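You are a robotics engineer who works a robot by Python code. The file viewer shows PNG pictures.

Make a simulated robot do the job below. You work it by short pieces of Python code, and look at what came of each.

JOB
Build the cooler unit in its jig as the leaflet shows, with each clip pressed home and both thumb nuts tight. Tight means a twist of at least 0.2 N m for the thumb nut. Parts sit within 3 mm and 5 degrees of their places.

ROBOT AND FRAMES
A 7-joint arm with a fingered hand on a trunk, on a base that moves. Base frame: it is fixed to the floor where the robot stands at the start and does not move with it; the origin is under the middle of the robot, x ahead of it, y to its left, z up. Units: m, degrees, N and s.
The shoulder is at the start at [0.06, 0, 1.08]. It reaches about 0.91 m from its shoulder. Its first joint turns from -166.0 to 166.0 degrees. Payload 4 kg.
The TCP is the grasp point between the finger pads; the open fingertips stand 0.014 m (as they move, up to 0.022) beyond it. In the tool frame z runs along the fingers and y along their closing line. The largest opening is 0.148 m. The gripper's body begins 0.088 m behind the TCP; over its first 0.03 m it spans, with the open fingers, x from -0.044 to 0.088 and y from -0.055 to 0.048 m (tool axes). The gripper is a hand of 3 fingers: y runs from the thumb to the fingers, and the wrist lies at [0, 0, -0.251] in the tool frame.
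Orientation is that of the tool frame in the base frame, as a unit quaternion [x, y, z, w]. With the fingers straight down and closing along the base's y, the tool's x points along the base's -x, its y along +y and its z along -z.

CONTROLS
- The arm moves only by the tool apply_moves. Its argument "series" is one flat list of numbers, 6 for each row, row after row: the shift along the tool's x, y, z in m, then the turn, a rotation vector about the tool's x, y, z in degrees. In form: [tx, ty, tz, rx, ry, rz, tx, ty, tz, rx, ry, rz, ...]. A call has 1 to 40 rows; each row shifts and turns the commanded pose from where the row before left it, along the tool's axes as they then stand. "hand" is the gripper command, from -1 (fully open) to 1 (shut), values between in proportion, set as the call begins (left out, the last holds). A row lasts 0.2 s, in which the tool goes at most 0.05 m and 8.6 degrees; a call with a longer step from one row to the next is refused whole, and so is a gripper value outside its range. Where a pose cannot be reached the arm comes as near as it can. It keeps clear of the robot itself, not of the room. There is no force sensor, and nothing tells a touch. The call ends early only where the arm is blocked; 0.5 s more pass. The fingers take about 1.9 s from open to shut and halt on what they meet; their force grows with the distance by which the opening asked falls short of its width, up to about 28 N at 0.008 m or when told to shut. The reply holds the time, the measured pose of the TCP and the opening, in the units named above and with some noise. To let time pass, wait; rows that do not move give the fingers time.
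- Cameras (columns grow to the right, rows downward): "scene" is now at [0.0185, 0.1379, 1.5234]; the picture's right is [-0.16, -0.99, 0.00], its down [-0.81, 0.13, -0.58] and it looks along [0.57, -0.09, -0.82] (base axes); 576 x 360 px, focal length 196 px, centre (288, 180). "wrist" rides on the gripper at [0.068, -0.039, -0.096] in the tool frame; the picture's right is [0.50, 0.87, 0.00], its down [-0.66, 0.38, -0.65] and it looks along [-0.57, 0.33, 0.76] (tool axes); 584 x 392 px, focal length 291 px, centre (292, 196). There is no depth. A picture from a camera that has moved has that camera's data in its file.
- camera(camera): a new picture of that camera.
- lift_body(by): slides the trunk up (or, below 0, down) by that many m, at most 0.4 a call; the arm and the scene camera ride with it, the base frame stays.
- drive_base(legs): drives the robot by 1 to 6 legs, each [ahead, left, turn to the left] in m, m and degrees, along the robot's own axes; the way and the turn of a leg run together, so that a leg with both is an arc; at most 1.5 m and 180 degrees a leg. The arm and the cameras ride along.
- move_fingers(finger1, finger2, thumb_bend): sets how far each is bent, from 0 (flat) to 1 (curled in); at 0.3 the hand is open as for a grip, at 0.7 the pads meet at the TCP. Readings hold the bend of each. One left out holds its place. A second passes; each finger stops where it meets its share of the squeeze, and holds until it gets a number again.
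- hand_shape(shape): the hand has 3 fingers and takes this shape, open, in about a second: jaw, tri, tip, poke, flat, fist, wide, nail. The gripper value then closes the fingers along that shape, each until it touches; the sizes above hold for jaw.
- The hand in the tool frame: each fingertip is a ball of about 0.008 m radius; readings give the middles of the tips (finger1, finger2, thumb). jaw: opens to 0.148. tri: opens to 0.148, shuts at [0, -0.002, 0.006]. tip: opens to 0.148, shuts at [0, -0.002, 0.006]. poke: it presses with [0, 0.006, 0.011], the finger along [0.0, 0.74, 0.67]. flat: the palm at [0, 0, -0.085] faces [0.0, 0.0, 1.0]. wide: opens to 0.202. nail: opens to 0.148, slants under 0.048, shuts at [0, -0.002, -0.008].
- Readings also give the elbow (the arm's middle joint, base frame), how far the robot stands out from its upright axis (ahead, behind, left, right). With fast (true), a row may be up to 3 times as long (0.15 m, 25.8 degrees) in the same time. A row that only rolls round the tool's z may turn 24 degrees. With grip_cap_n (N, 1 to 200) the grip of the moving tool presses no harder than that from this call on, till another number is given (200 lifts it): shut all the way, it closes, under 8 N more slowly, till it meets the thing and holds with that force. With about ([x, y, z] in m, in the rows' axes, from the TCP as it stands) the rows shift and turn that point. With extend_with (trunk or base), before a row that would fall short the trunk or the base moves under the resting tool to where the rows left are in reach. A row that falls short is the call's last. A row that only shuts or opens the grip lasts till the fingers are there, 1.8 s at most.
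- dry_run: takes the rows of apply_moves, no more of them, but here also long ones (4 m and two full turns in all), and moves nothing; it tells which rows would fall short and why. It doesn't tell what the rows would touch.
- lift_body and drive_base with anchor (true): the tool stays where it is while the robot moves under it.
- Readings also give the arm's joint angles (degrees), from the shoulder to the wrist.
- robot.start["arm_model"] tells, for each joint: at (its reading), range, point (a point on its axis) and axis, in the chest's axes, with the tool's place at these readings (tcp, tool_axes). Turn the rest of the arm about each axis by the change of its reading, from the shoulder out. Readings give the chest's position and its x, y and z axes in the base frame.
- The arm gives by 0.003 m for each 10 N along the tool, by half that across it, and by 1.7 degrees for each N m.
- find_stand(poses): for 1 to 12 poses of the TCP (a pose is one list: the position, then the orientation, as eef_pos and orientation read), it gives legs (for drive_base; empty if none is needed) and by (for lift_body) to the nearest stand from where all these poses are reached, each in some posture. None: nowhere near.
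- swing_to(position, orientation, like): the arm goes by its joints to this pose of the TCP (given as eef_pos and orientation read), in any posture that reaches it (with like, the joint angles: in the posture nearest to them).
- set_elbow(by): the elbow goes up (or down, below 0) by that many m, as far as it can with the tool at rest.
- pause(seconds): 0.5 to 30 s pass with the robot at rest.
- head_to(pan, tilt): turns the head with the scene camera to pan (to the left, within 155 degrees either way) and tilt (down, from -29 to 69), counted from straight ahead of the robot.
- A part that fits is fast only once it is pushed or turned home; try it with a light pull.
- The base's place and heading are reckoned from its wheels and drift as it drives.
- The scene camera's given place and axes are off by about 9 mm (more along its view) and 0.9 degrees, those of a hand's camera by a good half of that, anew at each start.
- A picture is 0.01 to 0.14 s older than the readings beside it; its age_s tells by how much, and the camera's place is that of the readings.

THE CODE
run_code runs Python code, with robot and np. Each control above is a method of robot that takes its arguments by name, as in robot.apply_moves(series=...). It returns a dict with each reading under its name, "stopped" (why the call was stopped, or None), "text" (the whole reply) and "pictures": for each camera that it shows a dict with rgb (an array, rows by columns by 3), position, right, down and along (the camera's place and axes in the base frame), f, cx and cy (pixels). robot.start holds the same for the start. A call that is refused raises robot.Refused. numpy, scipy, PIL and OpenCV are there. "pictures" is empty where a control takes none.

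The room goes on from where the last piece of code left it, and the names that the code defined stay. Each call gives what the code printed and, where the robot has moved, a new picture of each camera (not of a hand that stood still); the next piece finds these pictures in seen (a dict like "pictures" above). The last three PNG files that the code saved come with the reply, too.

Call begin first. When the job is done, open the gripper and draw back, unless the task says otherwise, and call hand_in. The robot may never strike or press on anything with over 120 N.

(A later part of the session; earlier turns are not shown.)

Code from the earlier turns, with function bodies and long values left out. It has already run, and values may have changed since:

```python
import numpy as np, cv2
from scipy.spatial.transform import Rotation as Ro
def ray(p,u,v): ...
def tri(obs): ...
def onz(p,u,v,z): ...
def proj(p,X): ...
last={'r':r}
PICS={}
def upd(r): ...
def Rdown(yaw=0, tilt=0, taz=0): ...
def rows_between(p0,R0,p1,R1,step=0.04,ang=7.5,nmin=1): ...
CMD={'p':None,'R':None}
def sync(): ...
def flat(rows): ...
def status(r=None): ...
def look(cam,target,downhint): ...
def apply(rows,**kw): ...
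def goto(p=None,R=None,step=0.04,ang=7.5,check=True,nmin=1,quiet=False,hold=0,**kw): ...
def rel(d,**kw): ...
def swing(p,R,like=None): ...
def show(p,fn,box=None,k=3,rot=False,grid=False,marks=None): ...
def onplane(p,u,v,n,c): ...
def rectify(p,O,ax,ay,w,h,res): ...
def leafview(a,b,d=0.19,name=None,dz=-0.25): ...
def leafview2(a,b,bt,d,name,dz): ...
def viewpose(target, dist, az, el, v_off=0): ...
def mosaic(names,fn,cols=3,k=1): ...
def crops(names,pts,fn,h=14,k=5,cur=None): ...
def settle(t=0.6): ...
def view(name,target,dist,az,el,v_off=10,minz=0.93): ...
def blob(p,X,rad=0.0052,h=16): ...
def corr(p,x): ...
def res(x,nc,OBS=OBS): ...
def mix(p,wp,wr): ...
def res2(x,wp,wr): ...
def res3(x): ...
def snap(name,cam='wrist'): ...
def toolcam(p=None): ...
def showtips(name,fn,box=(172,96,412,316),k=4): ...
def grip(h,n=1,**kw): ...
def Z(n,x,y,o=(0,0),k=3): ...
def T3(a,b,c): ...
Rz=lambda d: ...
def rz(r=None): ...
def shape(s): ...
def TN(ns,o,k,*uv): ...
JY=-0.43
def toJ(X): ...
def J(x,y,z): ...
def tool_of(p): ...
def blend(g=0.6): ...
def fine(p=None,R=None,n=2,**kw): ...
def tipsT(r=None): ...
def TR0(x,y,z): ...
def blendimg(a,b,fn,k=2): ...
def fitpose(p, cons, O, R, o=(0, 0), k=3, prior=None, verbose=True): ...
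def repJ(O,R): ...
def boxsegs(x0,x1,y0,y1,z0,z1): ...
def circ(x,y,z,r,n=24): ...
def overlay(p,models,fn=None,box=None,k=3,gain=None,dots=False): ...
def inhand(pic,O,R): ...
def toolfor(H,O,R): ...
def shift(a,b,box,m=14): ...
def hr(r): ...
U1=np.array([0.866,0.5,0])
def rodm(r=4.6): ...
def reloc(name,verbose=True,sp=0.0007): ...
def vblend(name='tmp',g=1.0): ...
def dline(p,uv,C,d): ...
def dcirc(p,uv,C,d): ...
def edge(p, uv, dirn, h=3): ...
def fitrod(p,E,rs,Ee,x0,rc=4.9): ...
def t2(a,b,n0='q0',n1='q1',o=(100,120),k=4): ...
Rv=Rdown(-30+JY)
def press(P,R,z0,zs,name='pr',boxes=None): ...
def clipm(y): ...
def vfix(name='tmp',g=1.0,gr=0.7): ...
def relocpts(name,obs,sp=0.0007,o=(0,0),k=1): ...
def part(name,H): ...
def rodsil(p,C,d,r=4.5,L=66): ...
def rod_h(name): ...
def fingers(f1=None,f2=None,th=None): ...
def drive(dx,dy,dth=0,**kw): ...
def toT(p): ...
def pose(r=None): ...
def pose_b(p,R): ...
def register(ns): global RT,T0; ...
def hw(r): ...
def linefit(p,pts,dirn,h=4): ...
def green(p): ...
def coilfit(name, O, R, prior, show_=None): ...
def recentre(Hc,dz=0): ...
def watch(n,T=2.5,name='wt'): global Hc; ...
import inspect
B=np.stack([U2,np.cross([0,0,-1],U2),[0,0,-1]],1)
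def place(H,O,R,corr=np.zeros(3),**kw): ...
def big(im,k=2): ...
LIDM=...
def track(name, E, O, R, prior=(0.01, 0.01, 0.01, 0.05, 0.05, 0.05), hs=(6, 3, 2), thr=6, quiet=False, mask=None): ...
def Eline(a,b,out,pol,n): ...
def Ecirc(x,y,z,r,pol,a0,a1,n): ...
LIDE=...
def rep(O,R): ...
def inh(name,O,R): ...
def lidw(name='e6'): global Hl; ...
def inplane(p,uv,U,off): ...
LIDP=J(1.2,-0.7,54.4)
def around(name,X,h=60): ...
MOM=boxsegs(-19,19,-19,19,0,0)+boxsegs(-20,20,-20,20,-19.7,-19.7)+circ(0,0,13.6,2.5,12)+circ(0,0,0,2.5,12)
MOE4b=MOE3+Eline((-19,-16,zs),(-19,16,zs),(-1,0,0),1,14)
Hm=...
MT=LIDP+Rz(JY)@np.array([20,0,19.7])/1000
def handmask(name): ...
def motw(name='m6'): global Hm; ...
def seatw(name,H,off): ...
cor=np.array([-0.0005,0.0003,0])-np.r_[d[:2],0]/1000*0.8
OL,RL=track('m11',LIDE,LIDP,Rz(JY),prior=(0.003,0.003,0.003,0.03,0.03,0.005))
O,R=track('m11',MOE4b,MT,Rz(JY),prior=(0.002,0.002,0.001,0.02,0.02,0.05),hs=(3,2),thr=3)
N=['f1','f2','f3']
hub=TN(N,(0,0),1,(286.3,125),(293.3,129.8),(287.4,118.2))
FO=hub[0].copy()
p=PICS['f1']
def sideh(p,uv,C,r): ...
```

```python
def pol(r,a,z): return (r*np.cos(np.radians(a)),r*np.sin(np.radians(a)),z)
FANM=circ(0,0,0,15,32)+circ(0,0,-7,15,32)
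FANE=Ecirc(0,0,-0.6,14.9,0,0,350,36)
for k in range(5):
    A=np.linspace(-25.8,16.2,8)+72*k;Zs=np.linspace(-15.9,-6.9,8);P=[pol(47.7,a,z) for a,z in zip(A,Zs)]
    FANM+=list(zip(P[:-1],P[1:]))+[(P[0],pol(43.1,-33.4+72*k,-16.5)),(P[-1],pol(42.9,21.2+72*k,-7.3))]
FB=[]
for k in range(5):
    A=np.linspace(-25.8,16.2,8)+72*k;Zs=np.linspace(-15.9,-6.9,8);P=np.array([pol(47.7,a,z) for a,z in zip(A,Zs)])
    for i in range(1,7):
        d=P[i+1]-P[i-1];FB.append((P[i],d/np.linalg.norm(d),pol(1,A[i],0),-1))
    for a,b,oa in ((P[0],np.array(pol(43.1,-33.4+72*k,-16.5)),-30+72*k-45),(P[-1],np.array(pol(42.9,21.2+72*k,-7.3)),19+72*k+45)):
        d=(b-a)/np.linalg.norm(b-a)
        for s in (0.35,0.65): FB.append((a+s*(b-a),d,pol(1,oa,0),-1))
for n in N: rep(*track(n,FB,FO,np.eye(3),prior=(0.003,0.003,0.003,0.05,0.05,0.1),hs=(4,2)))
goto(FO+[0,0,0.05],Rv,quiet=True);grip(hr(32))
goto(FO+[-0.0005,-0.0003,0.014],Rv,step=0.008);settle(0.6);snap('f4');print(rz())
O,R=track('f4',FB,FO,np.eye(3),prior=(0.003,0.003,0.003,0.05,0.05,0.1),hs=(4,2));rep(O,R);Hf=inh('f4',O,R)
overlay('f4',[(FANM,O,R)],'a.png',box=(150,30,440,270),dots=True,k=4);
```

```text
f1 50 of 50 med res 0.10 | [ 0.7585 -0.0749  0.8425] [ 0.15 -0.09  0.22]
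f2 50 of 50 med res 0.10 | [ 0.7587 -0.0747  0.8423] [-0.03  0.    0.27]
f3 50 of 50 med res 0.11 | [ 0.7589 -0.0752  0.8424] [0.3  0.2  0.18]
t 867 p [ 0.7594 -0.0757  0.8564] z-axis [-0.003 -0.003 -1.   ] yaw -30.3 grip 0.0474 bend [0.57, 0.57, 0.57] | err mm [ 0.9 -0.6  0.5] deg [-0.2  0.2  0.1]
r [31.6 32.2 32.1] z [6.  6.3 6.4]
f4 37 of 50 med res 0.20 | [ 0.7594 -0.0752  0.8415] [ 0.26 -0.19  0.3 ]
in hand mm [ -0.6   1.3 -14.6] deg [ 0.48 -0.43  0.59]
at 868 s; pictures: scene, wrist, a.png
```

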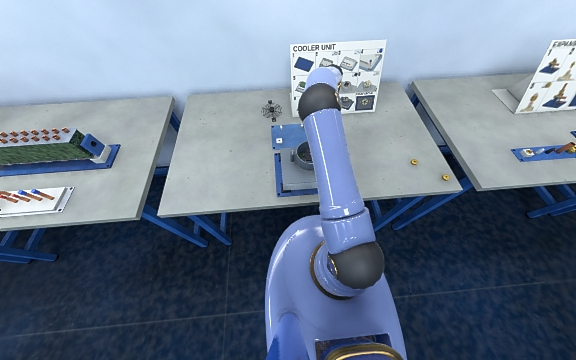

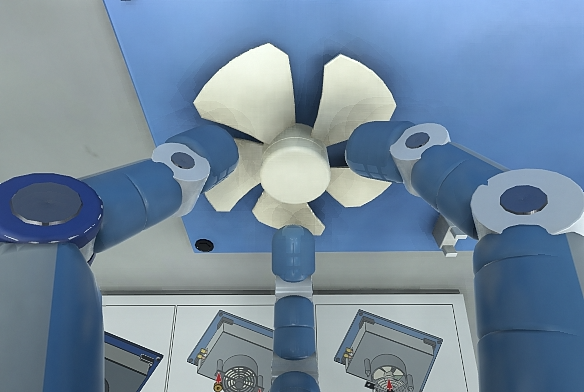

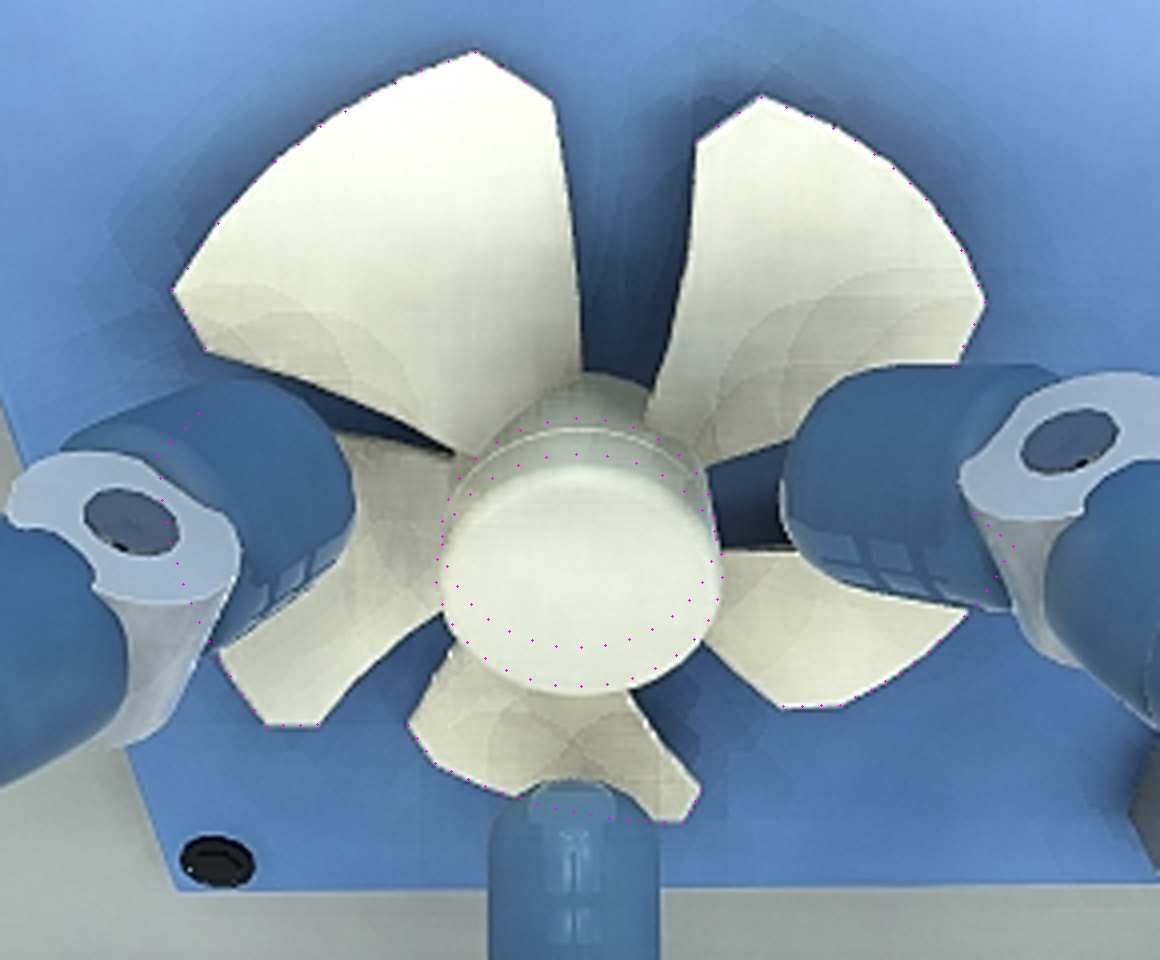

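```python
FANM=FANM[64:]+circ(0,0,1.8,14.8,32)+circ(0,0,-5.5,15,32)
PRF=(0.003,0.003,0.003,0.05,0.05,0.1)
def fanw(name,O=None,R=None):
    global Hf
    settle(0.6);snap(name)
    if O is None: O,R=part(name,Hf)
    O,R=track(name,FB,O,R,prior=PRF,hs=(5,3,2),mask=fmask);rep(O,R);Hf=inh(name,O,R);return O,R
fmask=np.zeros((392,584),np.uint8)
for poly in ([(175,140),(222,128),(262,148),(268,180),(225,215),(170,240),(100,392),(0,392),(0,170)],[(322,150),(345,128),(410,128),(584,170),(584,392),(450,392),(400,215),(330,188)],[(268,205),(318,205),(322,392),(266,392)]):
    cv2.fillPoly(fmask,[np.array(poly,np.int32)],1)
fmask=fmask>0
grip(hr(27));rel([-0.0004,0.0009,-0.0072],step=0.003)
O,R=fanw('f5',O,R);print(rz())
grip(hr(12),grip_cap_n=10);O,R=fanw('f6',O,R);print(rz())
rel([0,0,0.012],step=0.003,quiet=True);O,R=fanw('f7');print(rz())
overlay('f7',[(FANM,O,R)],'a.png',box=(150,30,440,270),dots=True,k=4);
```

```text
t 870 p [ 0.759  -0.0752  0.85  ] z-axis [-0.004 -0.005 -1.   ] yaw -30.3 grip 0.0368 bend [0.6, 0.6, 0.6] | err mm [ 1.  -0.9  1.3] deg [-0.3  0.2  0.1]
f5 31 of 50 med res 0.19 | [ 0.7595 -0.0746  0.8426] [ 0.38 -0.25  0.42]
in hand mm [-0.1  0.2 -7.7] deg [ 0.71 -0.53  0.7 ]
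r [26.7 25.8 26.3] z [6.2 6.2 5.5]
f6 31 of 50 med res 0.22 | [ 0.7591 -0.0735  0.8434] [ 0.03 -0.67  1.21]
in hand mm [-0.2  0.6 -7.1] deg [ 0.3  -0.94  1.48]
r [20.4 19.8 19.2] z [6.  5.1 5. ]
f7 30 of 50 med res 0.20 | [ 0.7584 -0.0757  0.8545] [ 0.15 -0.39  1.84]
in hand mm [-0.4  0.6 -7.3] deg [ 0.38 -0.66  2.18]
r [20.4 19.8 19.2] z [5.7 5.1 5. ]
at 874 s; pictures: scene, wrist, a.png
```

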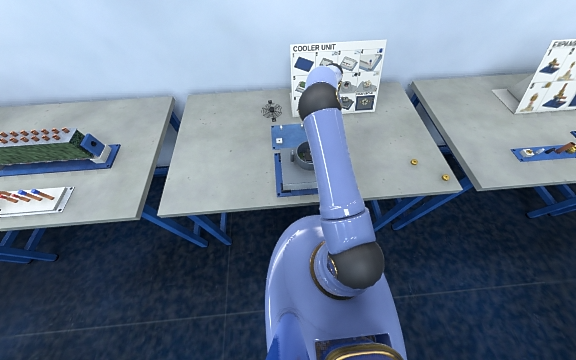

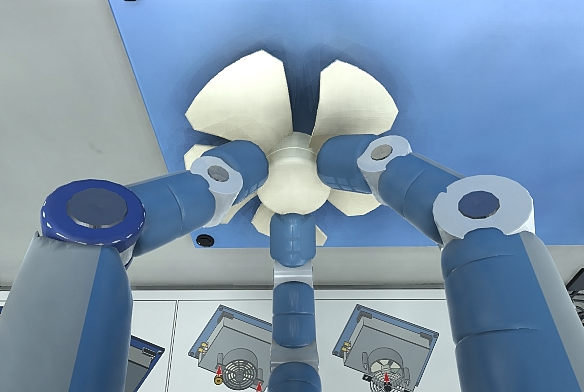

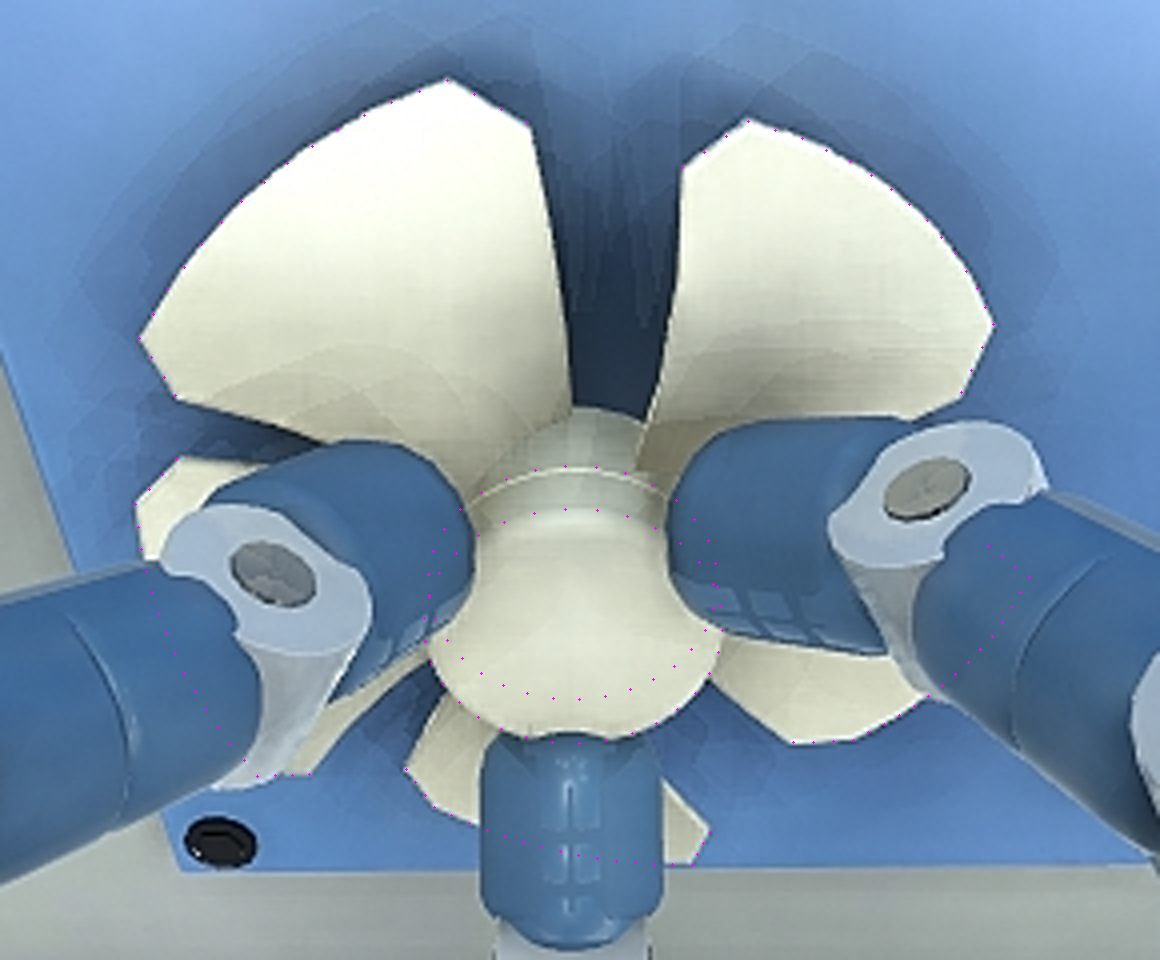

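```python
settle(1.5);O,R=fanw('f8')
rel([0,0,0.115],step=0.015,quiet=True)
def FT(z,dx=0,dy=0): return LIDP+Rz(JY)@np.array([20+dx,dy,z])/1000
Hf0=(Hf[0],B@Ro.from_rotvec(np.radians([0.1,-0.3,0])).as_matrix())
place(Hf0,FT(100,-0.5,0.3),Rz(JY),step=0.02,quiet=True)
place(Hf0,FT(70,-0.5,0.3),Rz(JY),step=0.01,quiet=True)
O,R=fanw('f9')
m2=fmask.copy();yy,xx=np.mgrid[:392,:584];m2|=((xx-291)/112)**2+((yy-148)/105)**2<1
OL,RL=track('f9',LIDE,LIDP,Rz(JY),mask=m2,prior=(0.003,0.003,0.001,0.003,0.003,0.005));repJ(OL,RL)
print('rel',(RL.T@(O-OL)*1000-[20,0,0]).round(1),(RL.T@R[:,2]).round(3))
overlay('f9',[(FANM,O,R),(LIDM+[(np.add(a,[20,0,19.7]),np.add(b,[20,0,19.7])) for a,b in MOM],OL,RL)],'a.png',box=(100,0,490,300),dots=True,k=3);
```

```text
f8 30 of 50 med res 0.20 | [ 0.7584 -0.0757  0.8545] [ 0.15 -0.3   1.91]
in hand mm [-0.4  0.6 -7.3] deg [ 0.37 -0.57  2.24]
f9 29 of 50 med res 0.22 | [0.5762 0.0114 0.9527] [0.09 0.85 1.25]
in hand mm [-0.3  0.7 -7.2] deg [0.36 0.57 1.62]
f9 47 of 108 med res 0.11 | in jig frame [ 1.   0.  54.5] rot [-0.02  0.06  0.02]
rel [ 0.5 -0.1 70.2] [ 0.014 -0.002  1.   ]
at 882 s; pictures: scene, wrist, a.png
```

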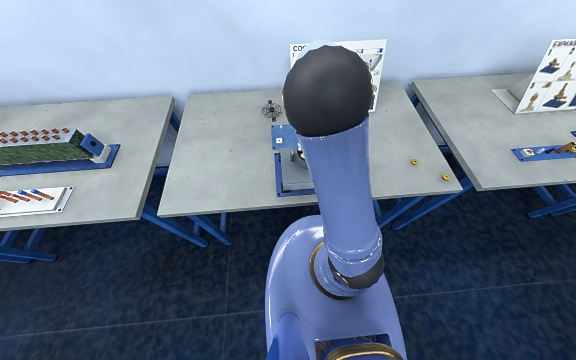

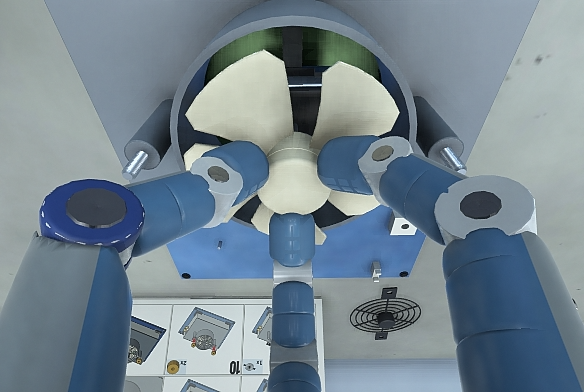

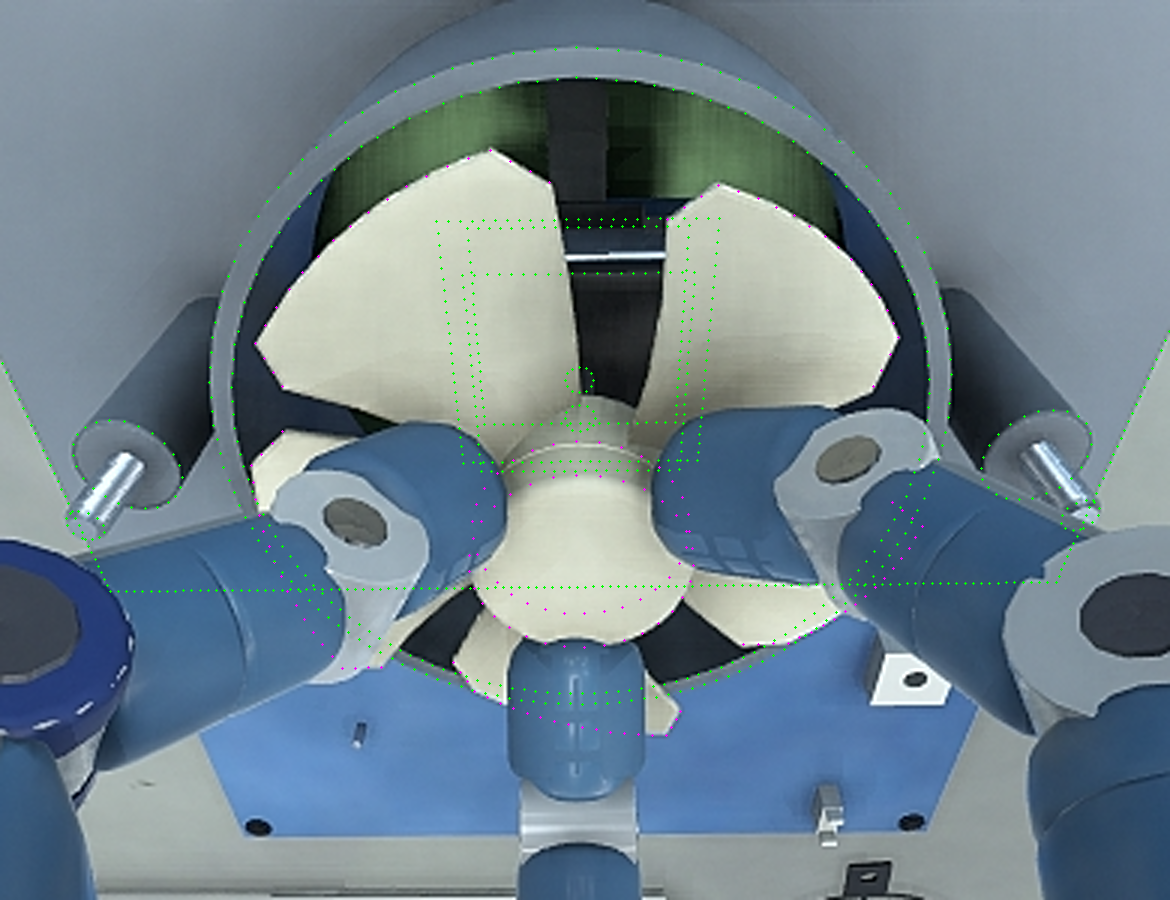

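```python
def fanseat(name='f10'):
    global Hf
    settle(0.5);snap(name);O,R=part(name,Hf)
    O,R=track(name,FB,O,R,prior=PRF,hs=(4,3,2),mask=fmask,quiet=True)
    t,Q=tool_of(name);Hf=(Q.T@(O-t),Q.T@R)
    OL,RL=track(name,LIDE,LIDP,Rz(JY),mask=m2,prior=(0.003,0.003,0.001,0.003,0.003,0.005),quiet=True)
    d=RL.T@(O-OL)*1000-[20,0,0];ax=RL.T@R[:,2]
    print('rel',d.round(1),'bottom',(d-18*ax).round(1),'tilt',np.degrees(ax[:2]).round(1),'in hand',(B.T@Hf[0]*1000).round(1),rz())
    return d,ax
Hf0=(Hf[0],B@Ro.from_rotvec(np.radians([0.2,0.2,0])).as_matrix())
cx,cy=-0.7,0.3
place(Hf0,FT(55,cx,cy),Rz(JY),step=0.005,quiet=True);d,ax=fanseat()
b=d-18*ax;cx-=0.8*b[0];cy-=0.8*b[1]
for z in (52.5,50,47,44,42,40):
    place(Hf0,FT(z,cx,cy),Rz(JY),step=0.002,quiet=True,check=False);print(z,end=' ');d,ax=fanseat()
    if d[2]>z+2.0 or np.degrees(np.hypot(*ax[:2]))>3: print('resists');break
```

```text
rel [ 0.3 -0.5 55.6] bottom [ 0.2 -0.5 37.7] tilt [ 0.2 -0.1] in hand [-0.1  0.7 -7.2] r [19.4 18.9 18.8] z [4.9 6.  4.8]
52.5 rel [-0.5 -0.2 52.9] bottom [-0.5 -0.1 34.9] tilt [ 0.2 -0.1] in hand [-0.1  0.7 -7.2] r [19.4 18.9 18.8] z [4.9 6.  4.8]
50 rel [-0.6 -0.2 50.4] bottom [-0.5  0.  32.4] tilt [-0.2 -0.5] in hand [-0.3  0.5 -7.3] r [20.1 19.5 18.8] z [4.8 4.9 4.8]
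47 rel [-0.2  0.1 47.3] bottom [-0.3  0.  29.3] tilt [0.1 0.3] in hand [-0.1  0.8 -7.2] r [19.6 19.5 18.8] z [5.3 4.9 4.8]
44 rel [ 0.   0.2 44.5] bottom [-0.1  0.1 26.5] tilt [0.3 0.2] in hand [-0.   0.7 -7.3] r [19.6 19.5 18.8] z [5.3 4.9 4.8]
42 rel [ 0.   0.2 42.4] bottom [-0.1  0.2 24.4] tilt [ 0.3 -0. ] in hand [-0.   0.7 -7.3] r [19.6 19.5 18.8] z [5.3 4.9 4.8]
40 rel [-0.   0.2 40.4] bottom [-0.1  0.3 22.4] tilt [ 0.2 -0.1] in hand [-0.   0.6 -7.3] r [19.6 19.5 18.8] z [5.3 4.9 4.8]
at 891 s; pictures: scene, wrist
```

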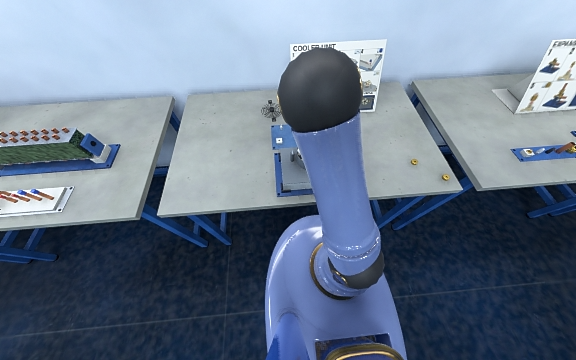

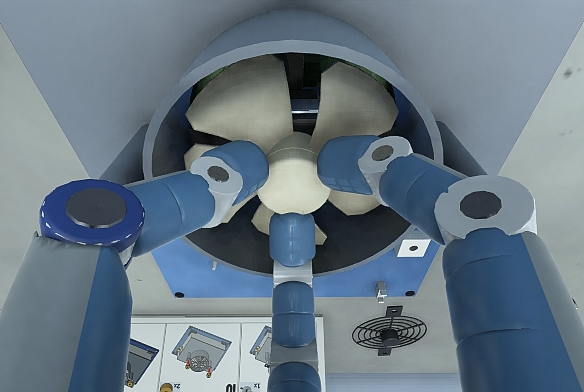

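```python
for z in (38.5,37,35.5):
    place(Hf0,FT(z,cx,cy),Rz(JY),step=0.002,quiet=True,check=False);print(z,end=' ');d,ax=fanseat()
    if d[2]>z+1.5: print('stops');break
place(Hf0,FT(d[2]-0.3,cx,cy),Rz(JY),step=0.002,quiet=True,check=False)
grip(hr(28),grip_cap_n=10);d,ax=fanseat('f11')
rel([0,0,0.03],step=0.008,quiet=True);settle(0.6);snap('f12')
O,R=track('f12',FB,*part('f11',Hf),prior=PRF,hs=(4,3,2));OL,RL=track('f12',LIDE,LIDP,Rz(JY),prior=(0.003,0.003,0.001,0.003,0.003,0.005));print((RL.T@(O-OL)*1000-[20,0,0]).round(1),np.degrees(RL.T@R[:,2]).round(1));FR=R
overlay('f12',[(FANM,O,R),(LIDM,OL,RL)],'a.png',box=(100,0,490,300),dots=True,k=3);
```

```text
38.5 rel [-0.1  0.2 39.6] bottom [-0.1  0.3 21.6] tilt [ 0.  -0.1] in hand [-0.   0.6 -7.3] r [19.6 19.5 18.8] z [5.3 4.9 4.8]
37 rel [-0.1  0.3 39.7] bottom [-0.1  0.3 21.7] tilt [-0.2  0. ] in hand [-0.1  0.7 -6.9] r [19.2 19.5 18.8] z [4.6 4.9 4.8]
stops
rel [-0.3 -0.  40.5] bottom [-0.2  0.  22.5] tilt [-0.2 -0.2] in hand [-0.2  0.5 -7.3] r [28.3 28.1 28.8] z [5.7 5.6 6. ]
f12 35 of 50 med res 0.09 | f12 65 of 108 med res 0.15 | [-0.3 -0.  40.7] [-0.1 -0.1 57.3]
at 897 s; pictures: scene, wrist, a.png
```

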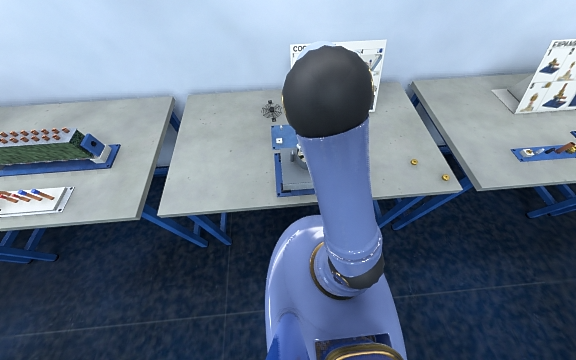

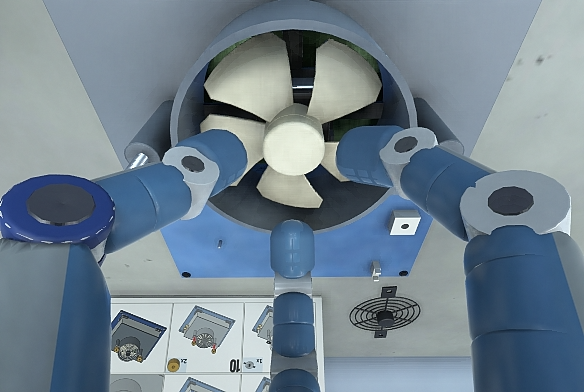

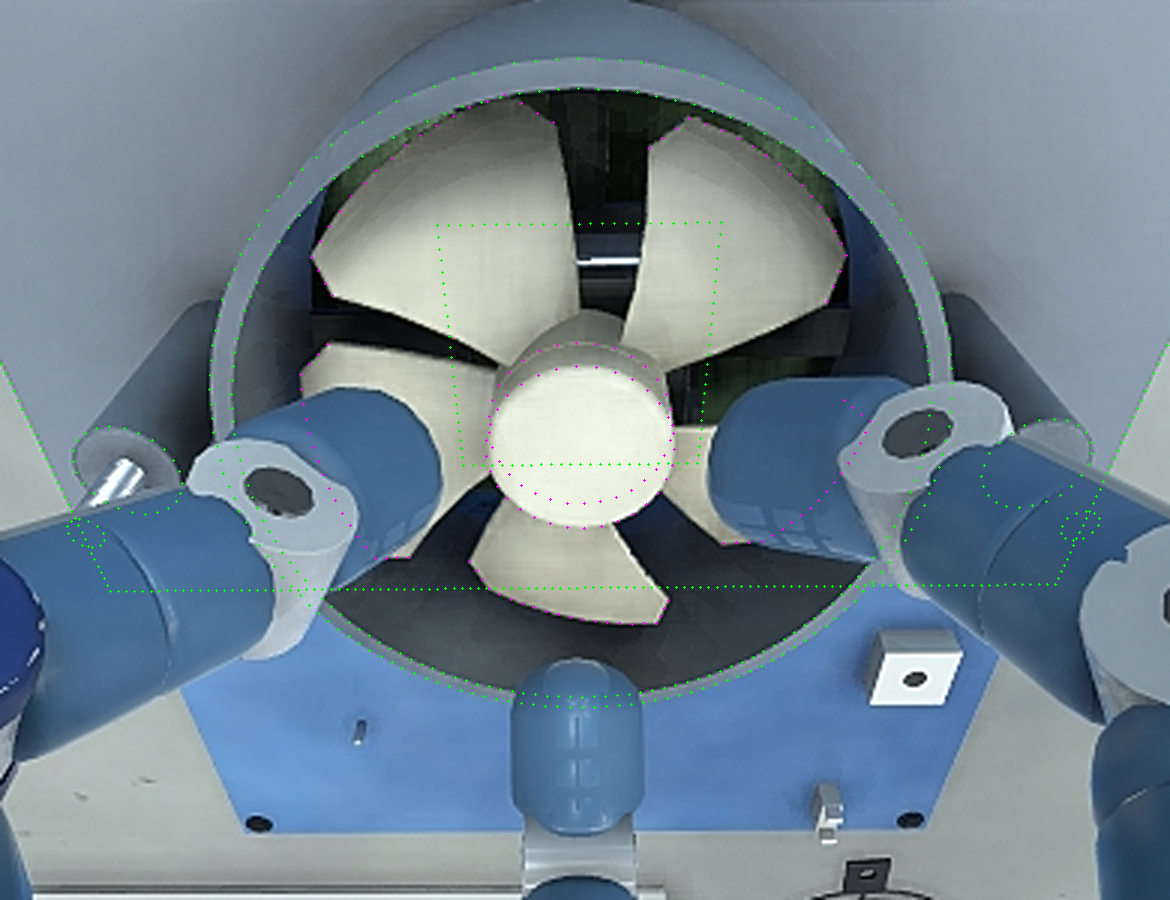

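```python
grip(1,grip_cap_n=200)
ns=press((20.5,-0.8),Rv,117,[113,110,107,104,101,98],'pf')
goto(J(20.5,-0.8,120),Rv,step=0.008,quiet=True);settle(0.5);snap('pfE')
grip(hr(28))
goto(J(20.5,-0.8,132),Rv,step=0.008,quiet=True);settle(0.6);snap('f13')
def fanrel(n,mask=None):
    O,R=track(n,FB,FT(40.5),FR,prior=PRF,hs=(5,3,2),mask=mask,quiet=True);OL,RL=track(n,LIDE,LIDP,Rz(JY),prior=(0.003,0.003,0.001,0.003,0.003,0.005),mask=mask,quiet=True);print(n,(RL.T@(O-OL)*1000-[20,0,0]).round(1),np.degrees(Ro.from_matrix(RL.T@R).as_rotvec()).round(1),toJ(OL));return O,R,OL,RL
for n in ns+['pfE']: fanrel(n,handmask(n))
O,R,OL,RL=fanrel('f13')
overlay('f13',[(FANM,O,R),(LIDM,OL,RL)],'a.png',box=(100,0,490,300),dots=True,k=3);
```

```text
113 tool z 114.9 err [ 0.3 -0.1  1.9] r [6.4 7.5 3.3] z [6.8 5.7 6.5]
110 tool z 114.5 err [ 0.1 -0.2  4.5] r [6.1 7.5 3.3] z [5.5 5.7 6.5]
107 tool z 114.3 err [0.3 0.1 7.3] r [5.4 7.5 3.3] z [6.4 5.7 6.5]
104 tool z 114.1 err [ 0.2  0.2 10.1] r [5.4 7.5 3.3] z [6.4 5.7 6.5]
101 tool z 113.9 err [ 0.  -0.5 12.9] r [6.6 7.5 3.3] z [5.8 5.7 6.5]
98 tool z 113.7 err [-0.3 -0.4 15.7] r [6.6 7.5 3.3] z [5.8 5.7 6.5]
pf0 [-0.4 -0.  40.7] [ 0.2 -0.1  2. ] [ 1.   0.4 55.2]
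pf113 [-0.4 -0.  40.7] [ 0.3 -0.3  2. ] [ 0.9 -0.4 55.5]
pf110 [-0.4 -0.  40.8] [ 0.3 -0.3  2. ] [ 0.9 -0.5 55.5]
pf107 [-0.4 -0.1 40.6] [ 0.2 -0.1  2.1] [ 1.  -0.6 55.8]
pf104 [-0.4  0.  40.6] [-0.  -0.1  2. ] [ 1.  -0.6 55.8]
pf101 [-0.4 -0.  40.6] [ 0.2 -0.3  2. ] [ 1.1 -1.2 55.8]
pf98 [-0.4 -0.1 40.6] [ 0.4 -0.1  2. ] [ 0.9 -0.9 55.7]
pfE [-0.4 -0.  40.8] [ 0.2 -0.1  2. ] [ 1.2 -0.7 55.7]
f13 [-0.4 -0.  40.8] [ 0.2 -0.1  1.9] [ 0.9  0.7 54.6]
at 911 s; pictures: scene, wrist, a.png
```

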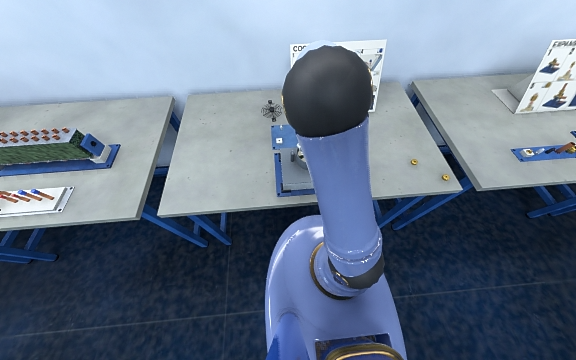

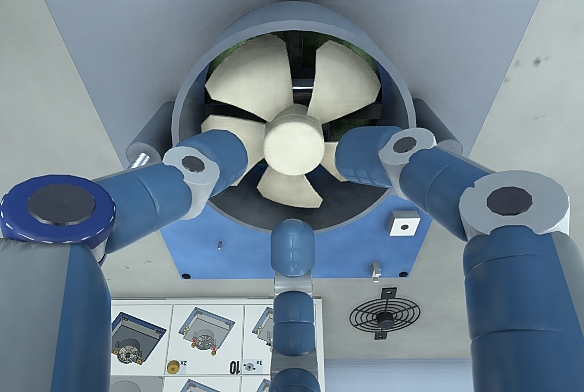

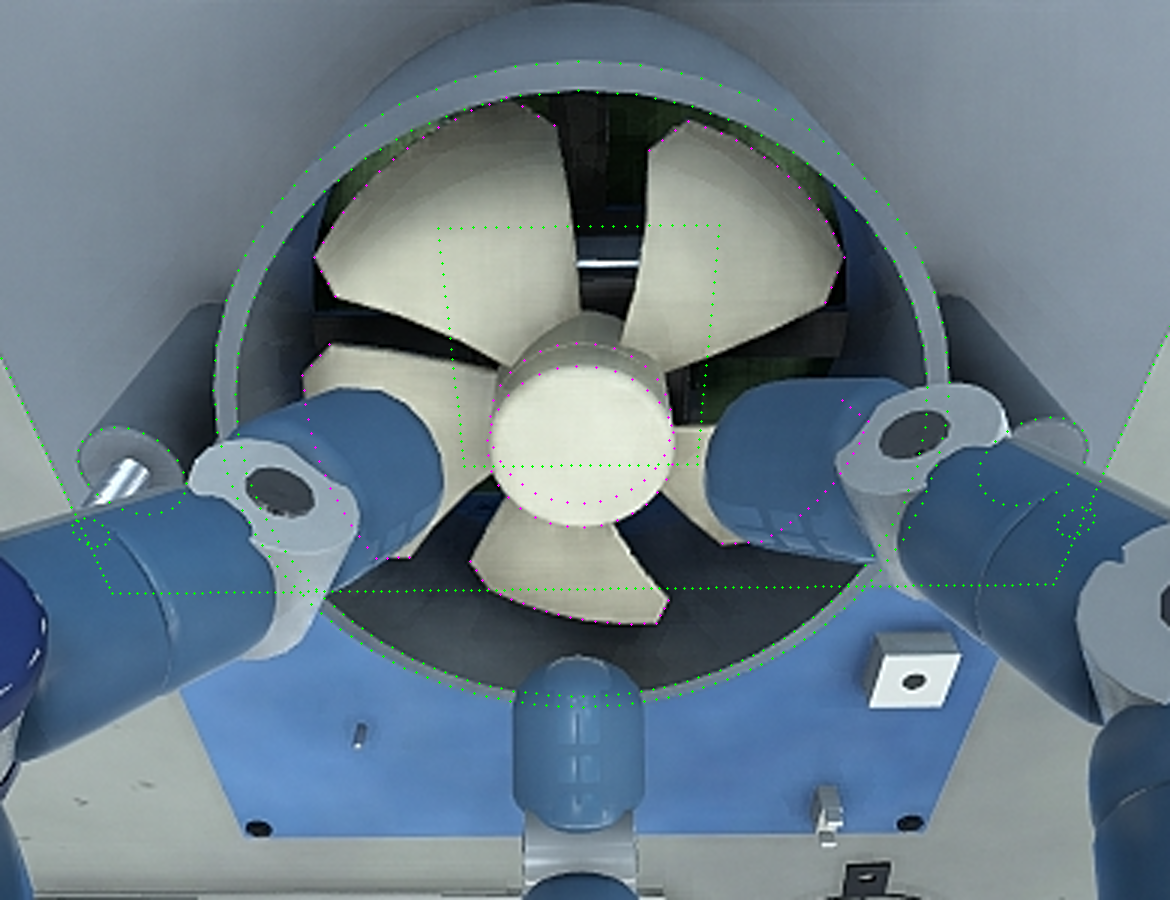

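```python
O,R,OL,RL=fanrel('f13');t,Q=tool_of('f13');e=O-t
print(e*1000)
goto(CMD['p']+np.r_[e[:2],0]+[0,0,e[2]+0.0075],Rv,step=0.006,quiet=True);settle(0.5);snap('f14');O,R,OL,RL=fanrel('f14',fmask);inh('f14',O,R)
grip(hr(14),grip_cap_n=6);settle(0.5);snap('f15');O,R,OL,RL=fanrel('f15',fmask);inh('f15',O,R);print(rz())
z0=CMD['p'].copy()
for dz in (2,4):
    goto(z0+[0,0,dz/1000],Rv,step=0.002,quiet=True);settle(0.5);snap('f16');O,R,OL,RL=fanrel('f16',fmask);inh('f16',O,R)
goto(z0,Rv,step=0.002,quiet=True);settle(0.5);snap('f17');O,R,OL,RL=fanrel('f17',fmask);inh('f17',O,R)
```

```text
f13 [-0.4 -0.  40.8] [ 0.2 -0.1  1.9] [ 0.9  0.7 54.6]
[  0.195    0.8954 -36.9386]
f14 [-0.2 -0.1 40.5] [ 0.2 -0.2  2. ] [ 1.1 -0.6 54.4]
in hand mm [ 0.3 -0.5 -7.9] deg [ 0.34 -0.23  1.9 ]
f15 [-0.4  0.  40.7] [ 0.1 -0.3  1.9] [ 1.1 -0.6 54.5]
in hand mm [-0.1 -0.1 -7.4] deg [ 0.32 -0.27  1.86]
r [19.5 21.  19.7] z [4.5 4.8 5.4]
f16 [-0.3 -0.  40.6] [ 0.2 -0.2  1.9] [ 1.3 -0.5 55. ]
in hand mm [-0.2  0.  -8.4] deg [ 0.35 -0.25  1.88]
f16 [-0.4 -0.  40.7] [ 0.2 -0.3  1.9] [ 0.7  0.5 54.8]
in hand mm [ -0.4  -0.5 -13.5] deg [ 0.39 -0.13  1.86]
f17 [-0.4 -0.1 40.6] [ 0.3 -0.3  2. ] [ 0.6  0.8 54.7]
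in hand mm [ -0.5  -0.5 -13.1] deg [ 0.29 -0.02  1.89]
at 918 s; pictures: scene, wrist
```

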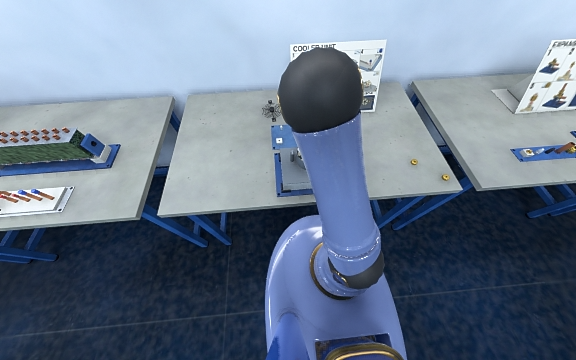

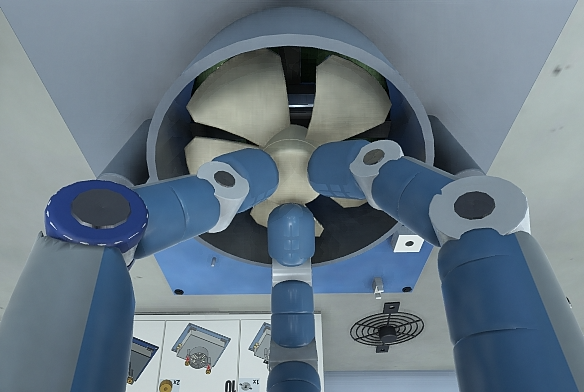

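```python
rel([0,0,0.02],step=0.005,quiet=True);grip(hr(28),grip_cap_n=10);rel([0,0,0.012],quiet=True);settle(0.6);snap('f18');fanrel('f18')
rel([0,0,0.05],quiet=True);grip(-1)
GO=np.array([0.92,0.15,0.825])
goto([0.76,0.15,0.97],Rv,quiet=True);settle(0.8);snap('g3');reloc('g3')
show('g3','a.png',box=around('g3',GO,80),k=6,grid=10)
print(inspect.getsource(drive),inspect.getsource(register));print(last['r']['text'])
```

```text
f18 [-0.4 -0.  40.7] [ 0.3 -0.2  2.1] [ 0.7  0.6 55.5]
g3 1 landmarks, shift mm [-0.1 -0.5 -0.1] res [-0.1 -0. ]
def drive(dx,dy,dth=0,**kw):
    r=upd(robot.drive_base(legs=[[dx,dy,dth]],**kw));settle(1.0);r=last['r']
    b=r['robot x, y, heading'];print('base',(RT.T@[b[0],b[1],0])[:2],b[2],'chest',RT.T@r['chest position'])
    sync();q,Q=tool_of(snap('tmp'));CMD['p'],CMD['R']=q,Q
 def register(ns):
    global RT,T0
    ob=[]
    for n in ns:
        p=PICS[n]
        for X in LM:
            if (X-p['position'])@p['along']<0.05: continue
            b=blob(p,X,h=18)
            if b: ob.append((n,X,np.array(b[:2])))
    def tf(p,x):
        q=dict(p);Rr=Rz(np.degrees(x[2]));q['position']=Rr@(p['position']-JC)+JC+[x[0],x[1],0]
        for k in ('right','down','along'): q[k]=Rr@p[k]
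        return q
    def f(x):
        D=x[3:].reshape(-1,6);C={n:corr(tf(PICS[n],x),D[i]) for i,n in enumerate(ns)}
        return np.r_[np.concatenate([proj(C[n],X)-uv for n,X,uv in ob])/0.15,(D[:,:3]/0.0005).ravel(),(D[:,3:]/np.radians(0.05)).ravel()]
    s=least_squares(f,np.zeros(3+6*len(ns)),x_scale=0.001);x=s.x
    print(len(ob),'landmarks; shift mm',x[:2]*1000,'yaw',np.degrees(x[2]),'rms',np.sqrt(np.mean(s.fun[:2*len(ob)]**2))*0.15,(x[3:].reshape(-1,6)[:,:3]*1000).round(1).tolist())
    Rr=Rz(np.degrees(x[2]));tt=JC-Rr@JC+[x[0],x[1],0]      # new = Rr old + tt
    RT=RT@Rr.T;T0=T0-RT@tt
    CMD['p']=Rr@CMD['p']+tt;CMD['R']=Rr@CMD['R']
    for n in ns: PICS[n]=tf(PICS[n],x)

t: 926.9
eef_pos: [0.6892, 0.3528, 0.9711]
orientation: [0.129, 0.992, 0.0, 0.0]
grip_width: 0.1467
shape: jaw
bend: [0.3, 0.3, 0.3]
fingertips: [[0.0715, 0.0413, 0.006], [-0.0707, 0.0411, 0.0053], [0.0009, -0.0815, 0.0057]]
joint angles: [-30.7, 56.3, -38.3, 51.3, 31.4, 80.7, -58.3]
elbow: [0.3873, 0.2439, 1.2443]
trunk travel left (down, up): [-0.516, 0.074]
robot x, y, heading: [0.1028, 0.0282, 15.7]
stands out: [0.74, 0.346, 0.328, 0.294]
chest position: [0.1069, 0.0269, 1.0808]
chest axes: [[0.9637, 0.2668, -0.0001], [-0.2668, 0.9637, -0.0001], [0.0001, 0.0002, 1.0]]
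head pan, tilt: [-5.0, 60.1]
at 927 s; pictures: scene, wrist, a.png
```

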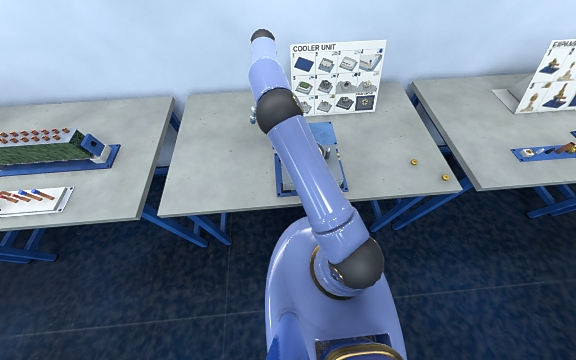

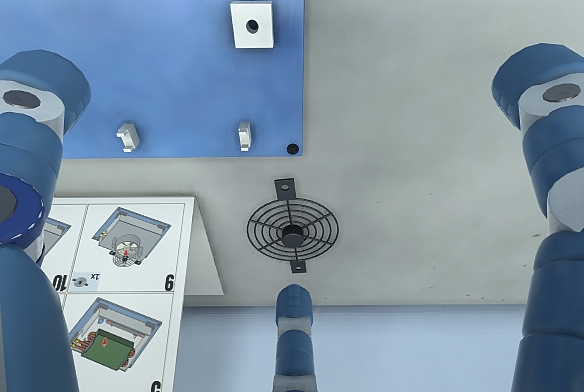

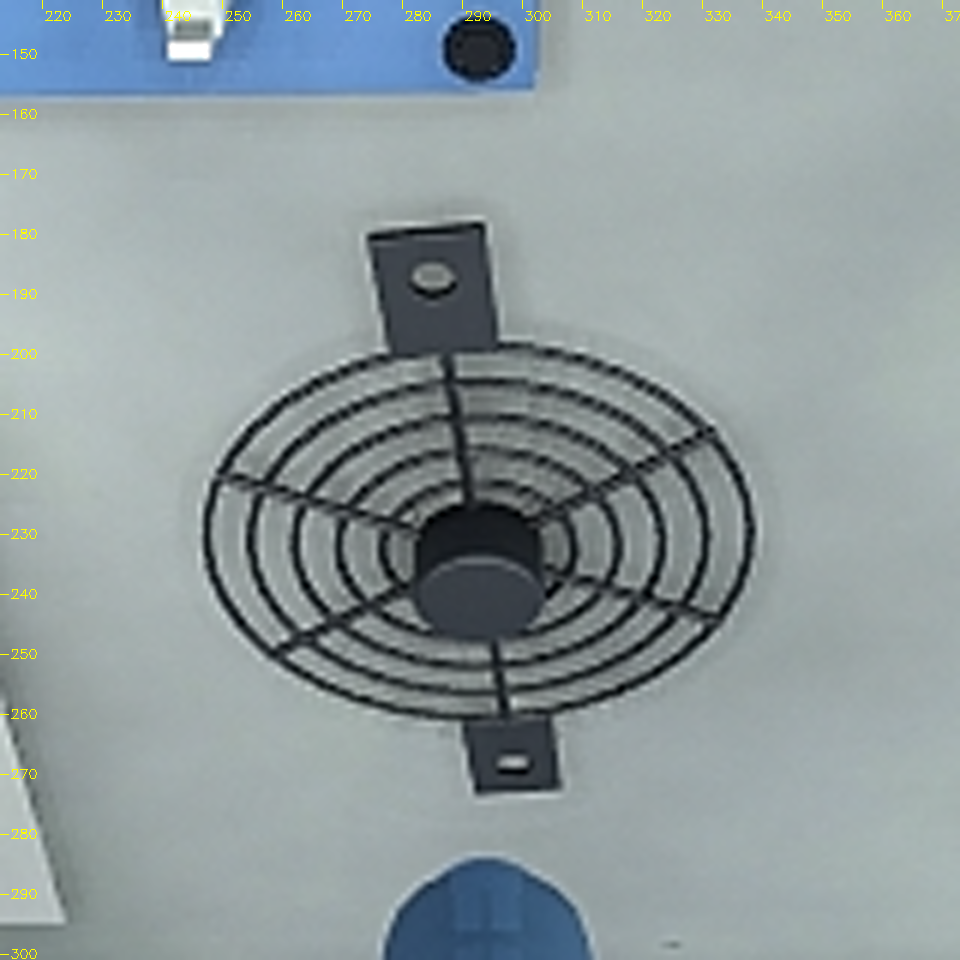

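```python
p=PICS['g3']
h1=onz(p,285.2,187.4,0.823);h2=onz(p,298.5,268.5,0.823);print(h1,h2,np.linalg.norm(h1-h2),(h1+h2)/2,np.degrees(np.arctan2(*(h2-h1)[[1,0]])))
GC=(h1+h2)/2
for z in (0.834,0.836,0.838,0.840): print(z,onz(p,292.9,240.5,z),np.linalg.norm(onz(p,282,240.5,z)-onz(p,303.8,240.5,z)))
az=np.degrees(np.arctan2(GC[1],GC[0]-0.17));print(az)
def reach(p,R):
    rows=rows_between(CMD['p'],CMD['R'],np.array(p),R,0.04,7.5);return robot.dry_run(series=flat(rows))['text']
for tilt in (20,24,27,30,33):
    R=Rdown(-30+az,tilt,az);print(tilt,R[:,2].round(2),reach(GC+[0.01,0.002,0.02],R)[:150])
```

```text
[0.8726 0.1421 0.823 ] [1.0121 0.1554 0.823 ] 0.14005825577603767 [0.9423 0.1488 0.823 ] 5.440945276074109
0.834 [0.9425 0.1489 0.834 ] 0.025130305954929124
0.836 [0.9402 0.1489 0.836 ] 0.024903358562375823
0.838 [0.9378 0.149  0.838 ] 0.024676411169822523
0.84 [0.9355 0.149  0.84  ] 0.024449463777269222
10.90294468991567
20 [ 0.34  0.06 -0.94] would fall short: row 4, 5, 6 (row 4: the arm is stretched; short by 0.036 m and 3.0 degrees; no clear posture reaches the last pose from here; it doe
24 [ 0.4   0.08 -0.91] would fall short: row 4, 5, 6 (row 4: the arm is stretched; short by 0.009 m and 1.0 degrees; no clear posture reaches the last pose from here; it doe
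27 [ 0.45  0.09 -0.89] would fall short: row 5, 6 (row 5: the arm is stretched; short by 0.018 m and 2.0 degrees; no clear posture reaches the last pose from here; it does w
30 [ 0.49  0.09 -0.87] would fall short: row 6 (row 6: the arm is stretched; short by 0.025 m and 3.0 degrees; no clear posture reaches the last pose from here; it does with
33 [ 0.53  0.1  -0.84] every row is in reach
fingertips at the last pose, as now bent (base frame): [[0.817, 0.454, 0.817], [0.941, 0.436, 0.884], [0.88, 0.327, 0.817]]
at 927 s; pictures: scene, wrist
```

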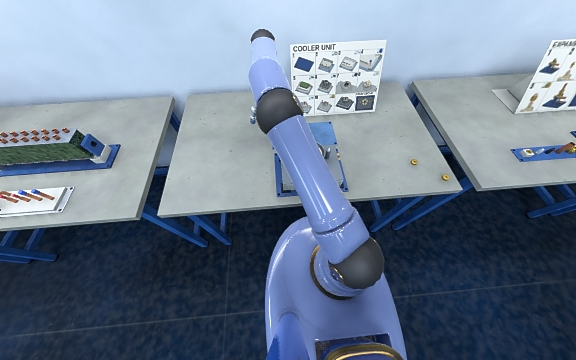

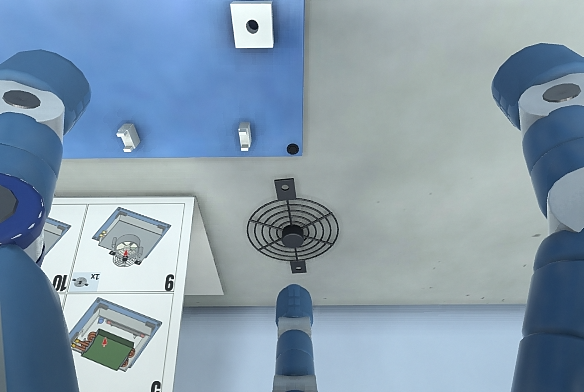

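```python
def Mtool(r): return -U1*r/2000+np.array([0,0,0.006])
Rg=Rdown(az-150,35,az)
KN=np.array([GC[0],GC[1],0.8325])
def tcp_for(M,r=25.4,R=None): return M-(Rg if R is None else R)@Mtool(r)
print(tcp_for(KN),reach(tcp_for(KN),Rg)[:100])
goto([0.74,0.17,0.98],Rdown(-85),quiet=True)
goto([0.74,0.17,0.98],Rdown(az-150),quiet=True)
fingers(0.4,0.56,0.56);print(rz())
goto([0.86,0.16,0.94],Rdown(az-150,28,az),quiet=True)
goto(tcp_for(KN+[0,0,0.04]),Rg);settle(0.8);snap('g4');print(tipsT(),last['r']['joint angles'])
GM=circ(0,0,11,12.5,24)+circ(0,0,0,12.5,24)+circ(0,0,-1,52,48)+circ(70,0,0,3.5,12)+circ(-70,0,0,3.5,12)+boxsegs(52,80,-9,9,0,0)+boxsegs(-80,-52,-9,9,0,0)
GR=Rz(5.44)
overlay('g4',[(GM,GC,GR)],'a.png',dots=True,k=3,box=(120,0,470,280));
```

```text
[0.9492 0.1501 0.8447] every row is in reach
fingertips at the last pose, as now bent (base frame): [[0.937, 0.434, 0.888],
r [75.9 58.1 59.6] z [ 5.6 10.9 12.1]
t 934 p [0.9483 0.1513 0.8863] z-axis [ 0.562  0.112 -0.82 ] yaw -143.9 grip 0.0711 bend [0.4, 0.56, 0.56] | err mm [-0.9  1.2  1.6] deg [ 0.3  0.1 -0.1]
[[1.0031 0.1614 0.9173]
 [0.9432 0.12   0.8711]
 [0.9324 0.1794 0.8722]] [-24.7, 77.4, -49.4, 35.8, 59.8, 44.8, 41.8]
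at 935 s; pictures: scene, wrist, a.png
```

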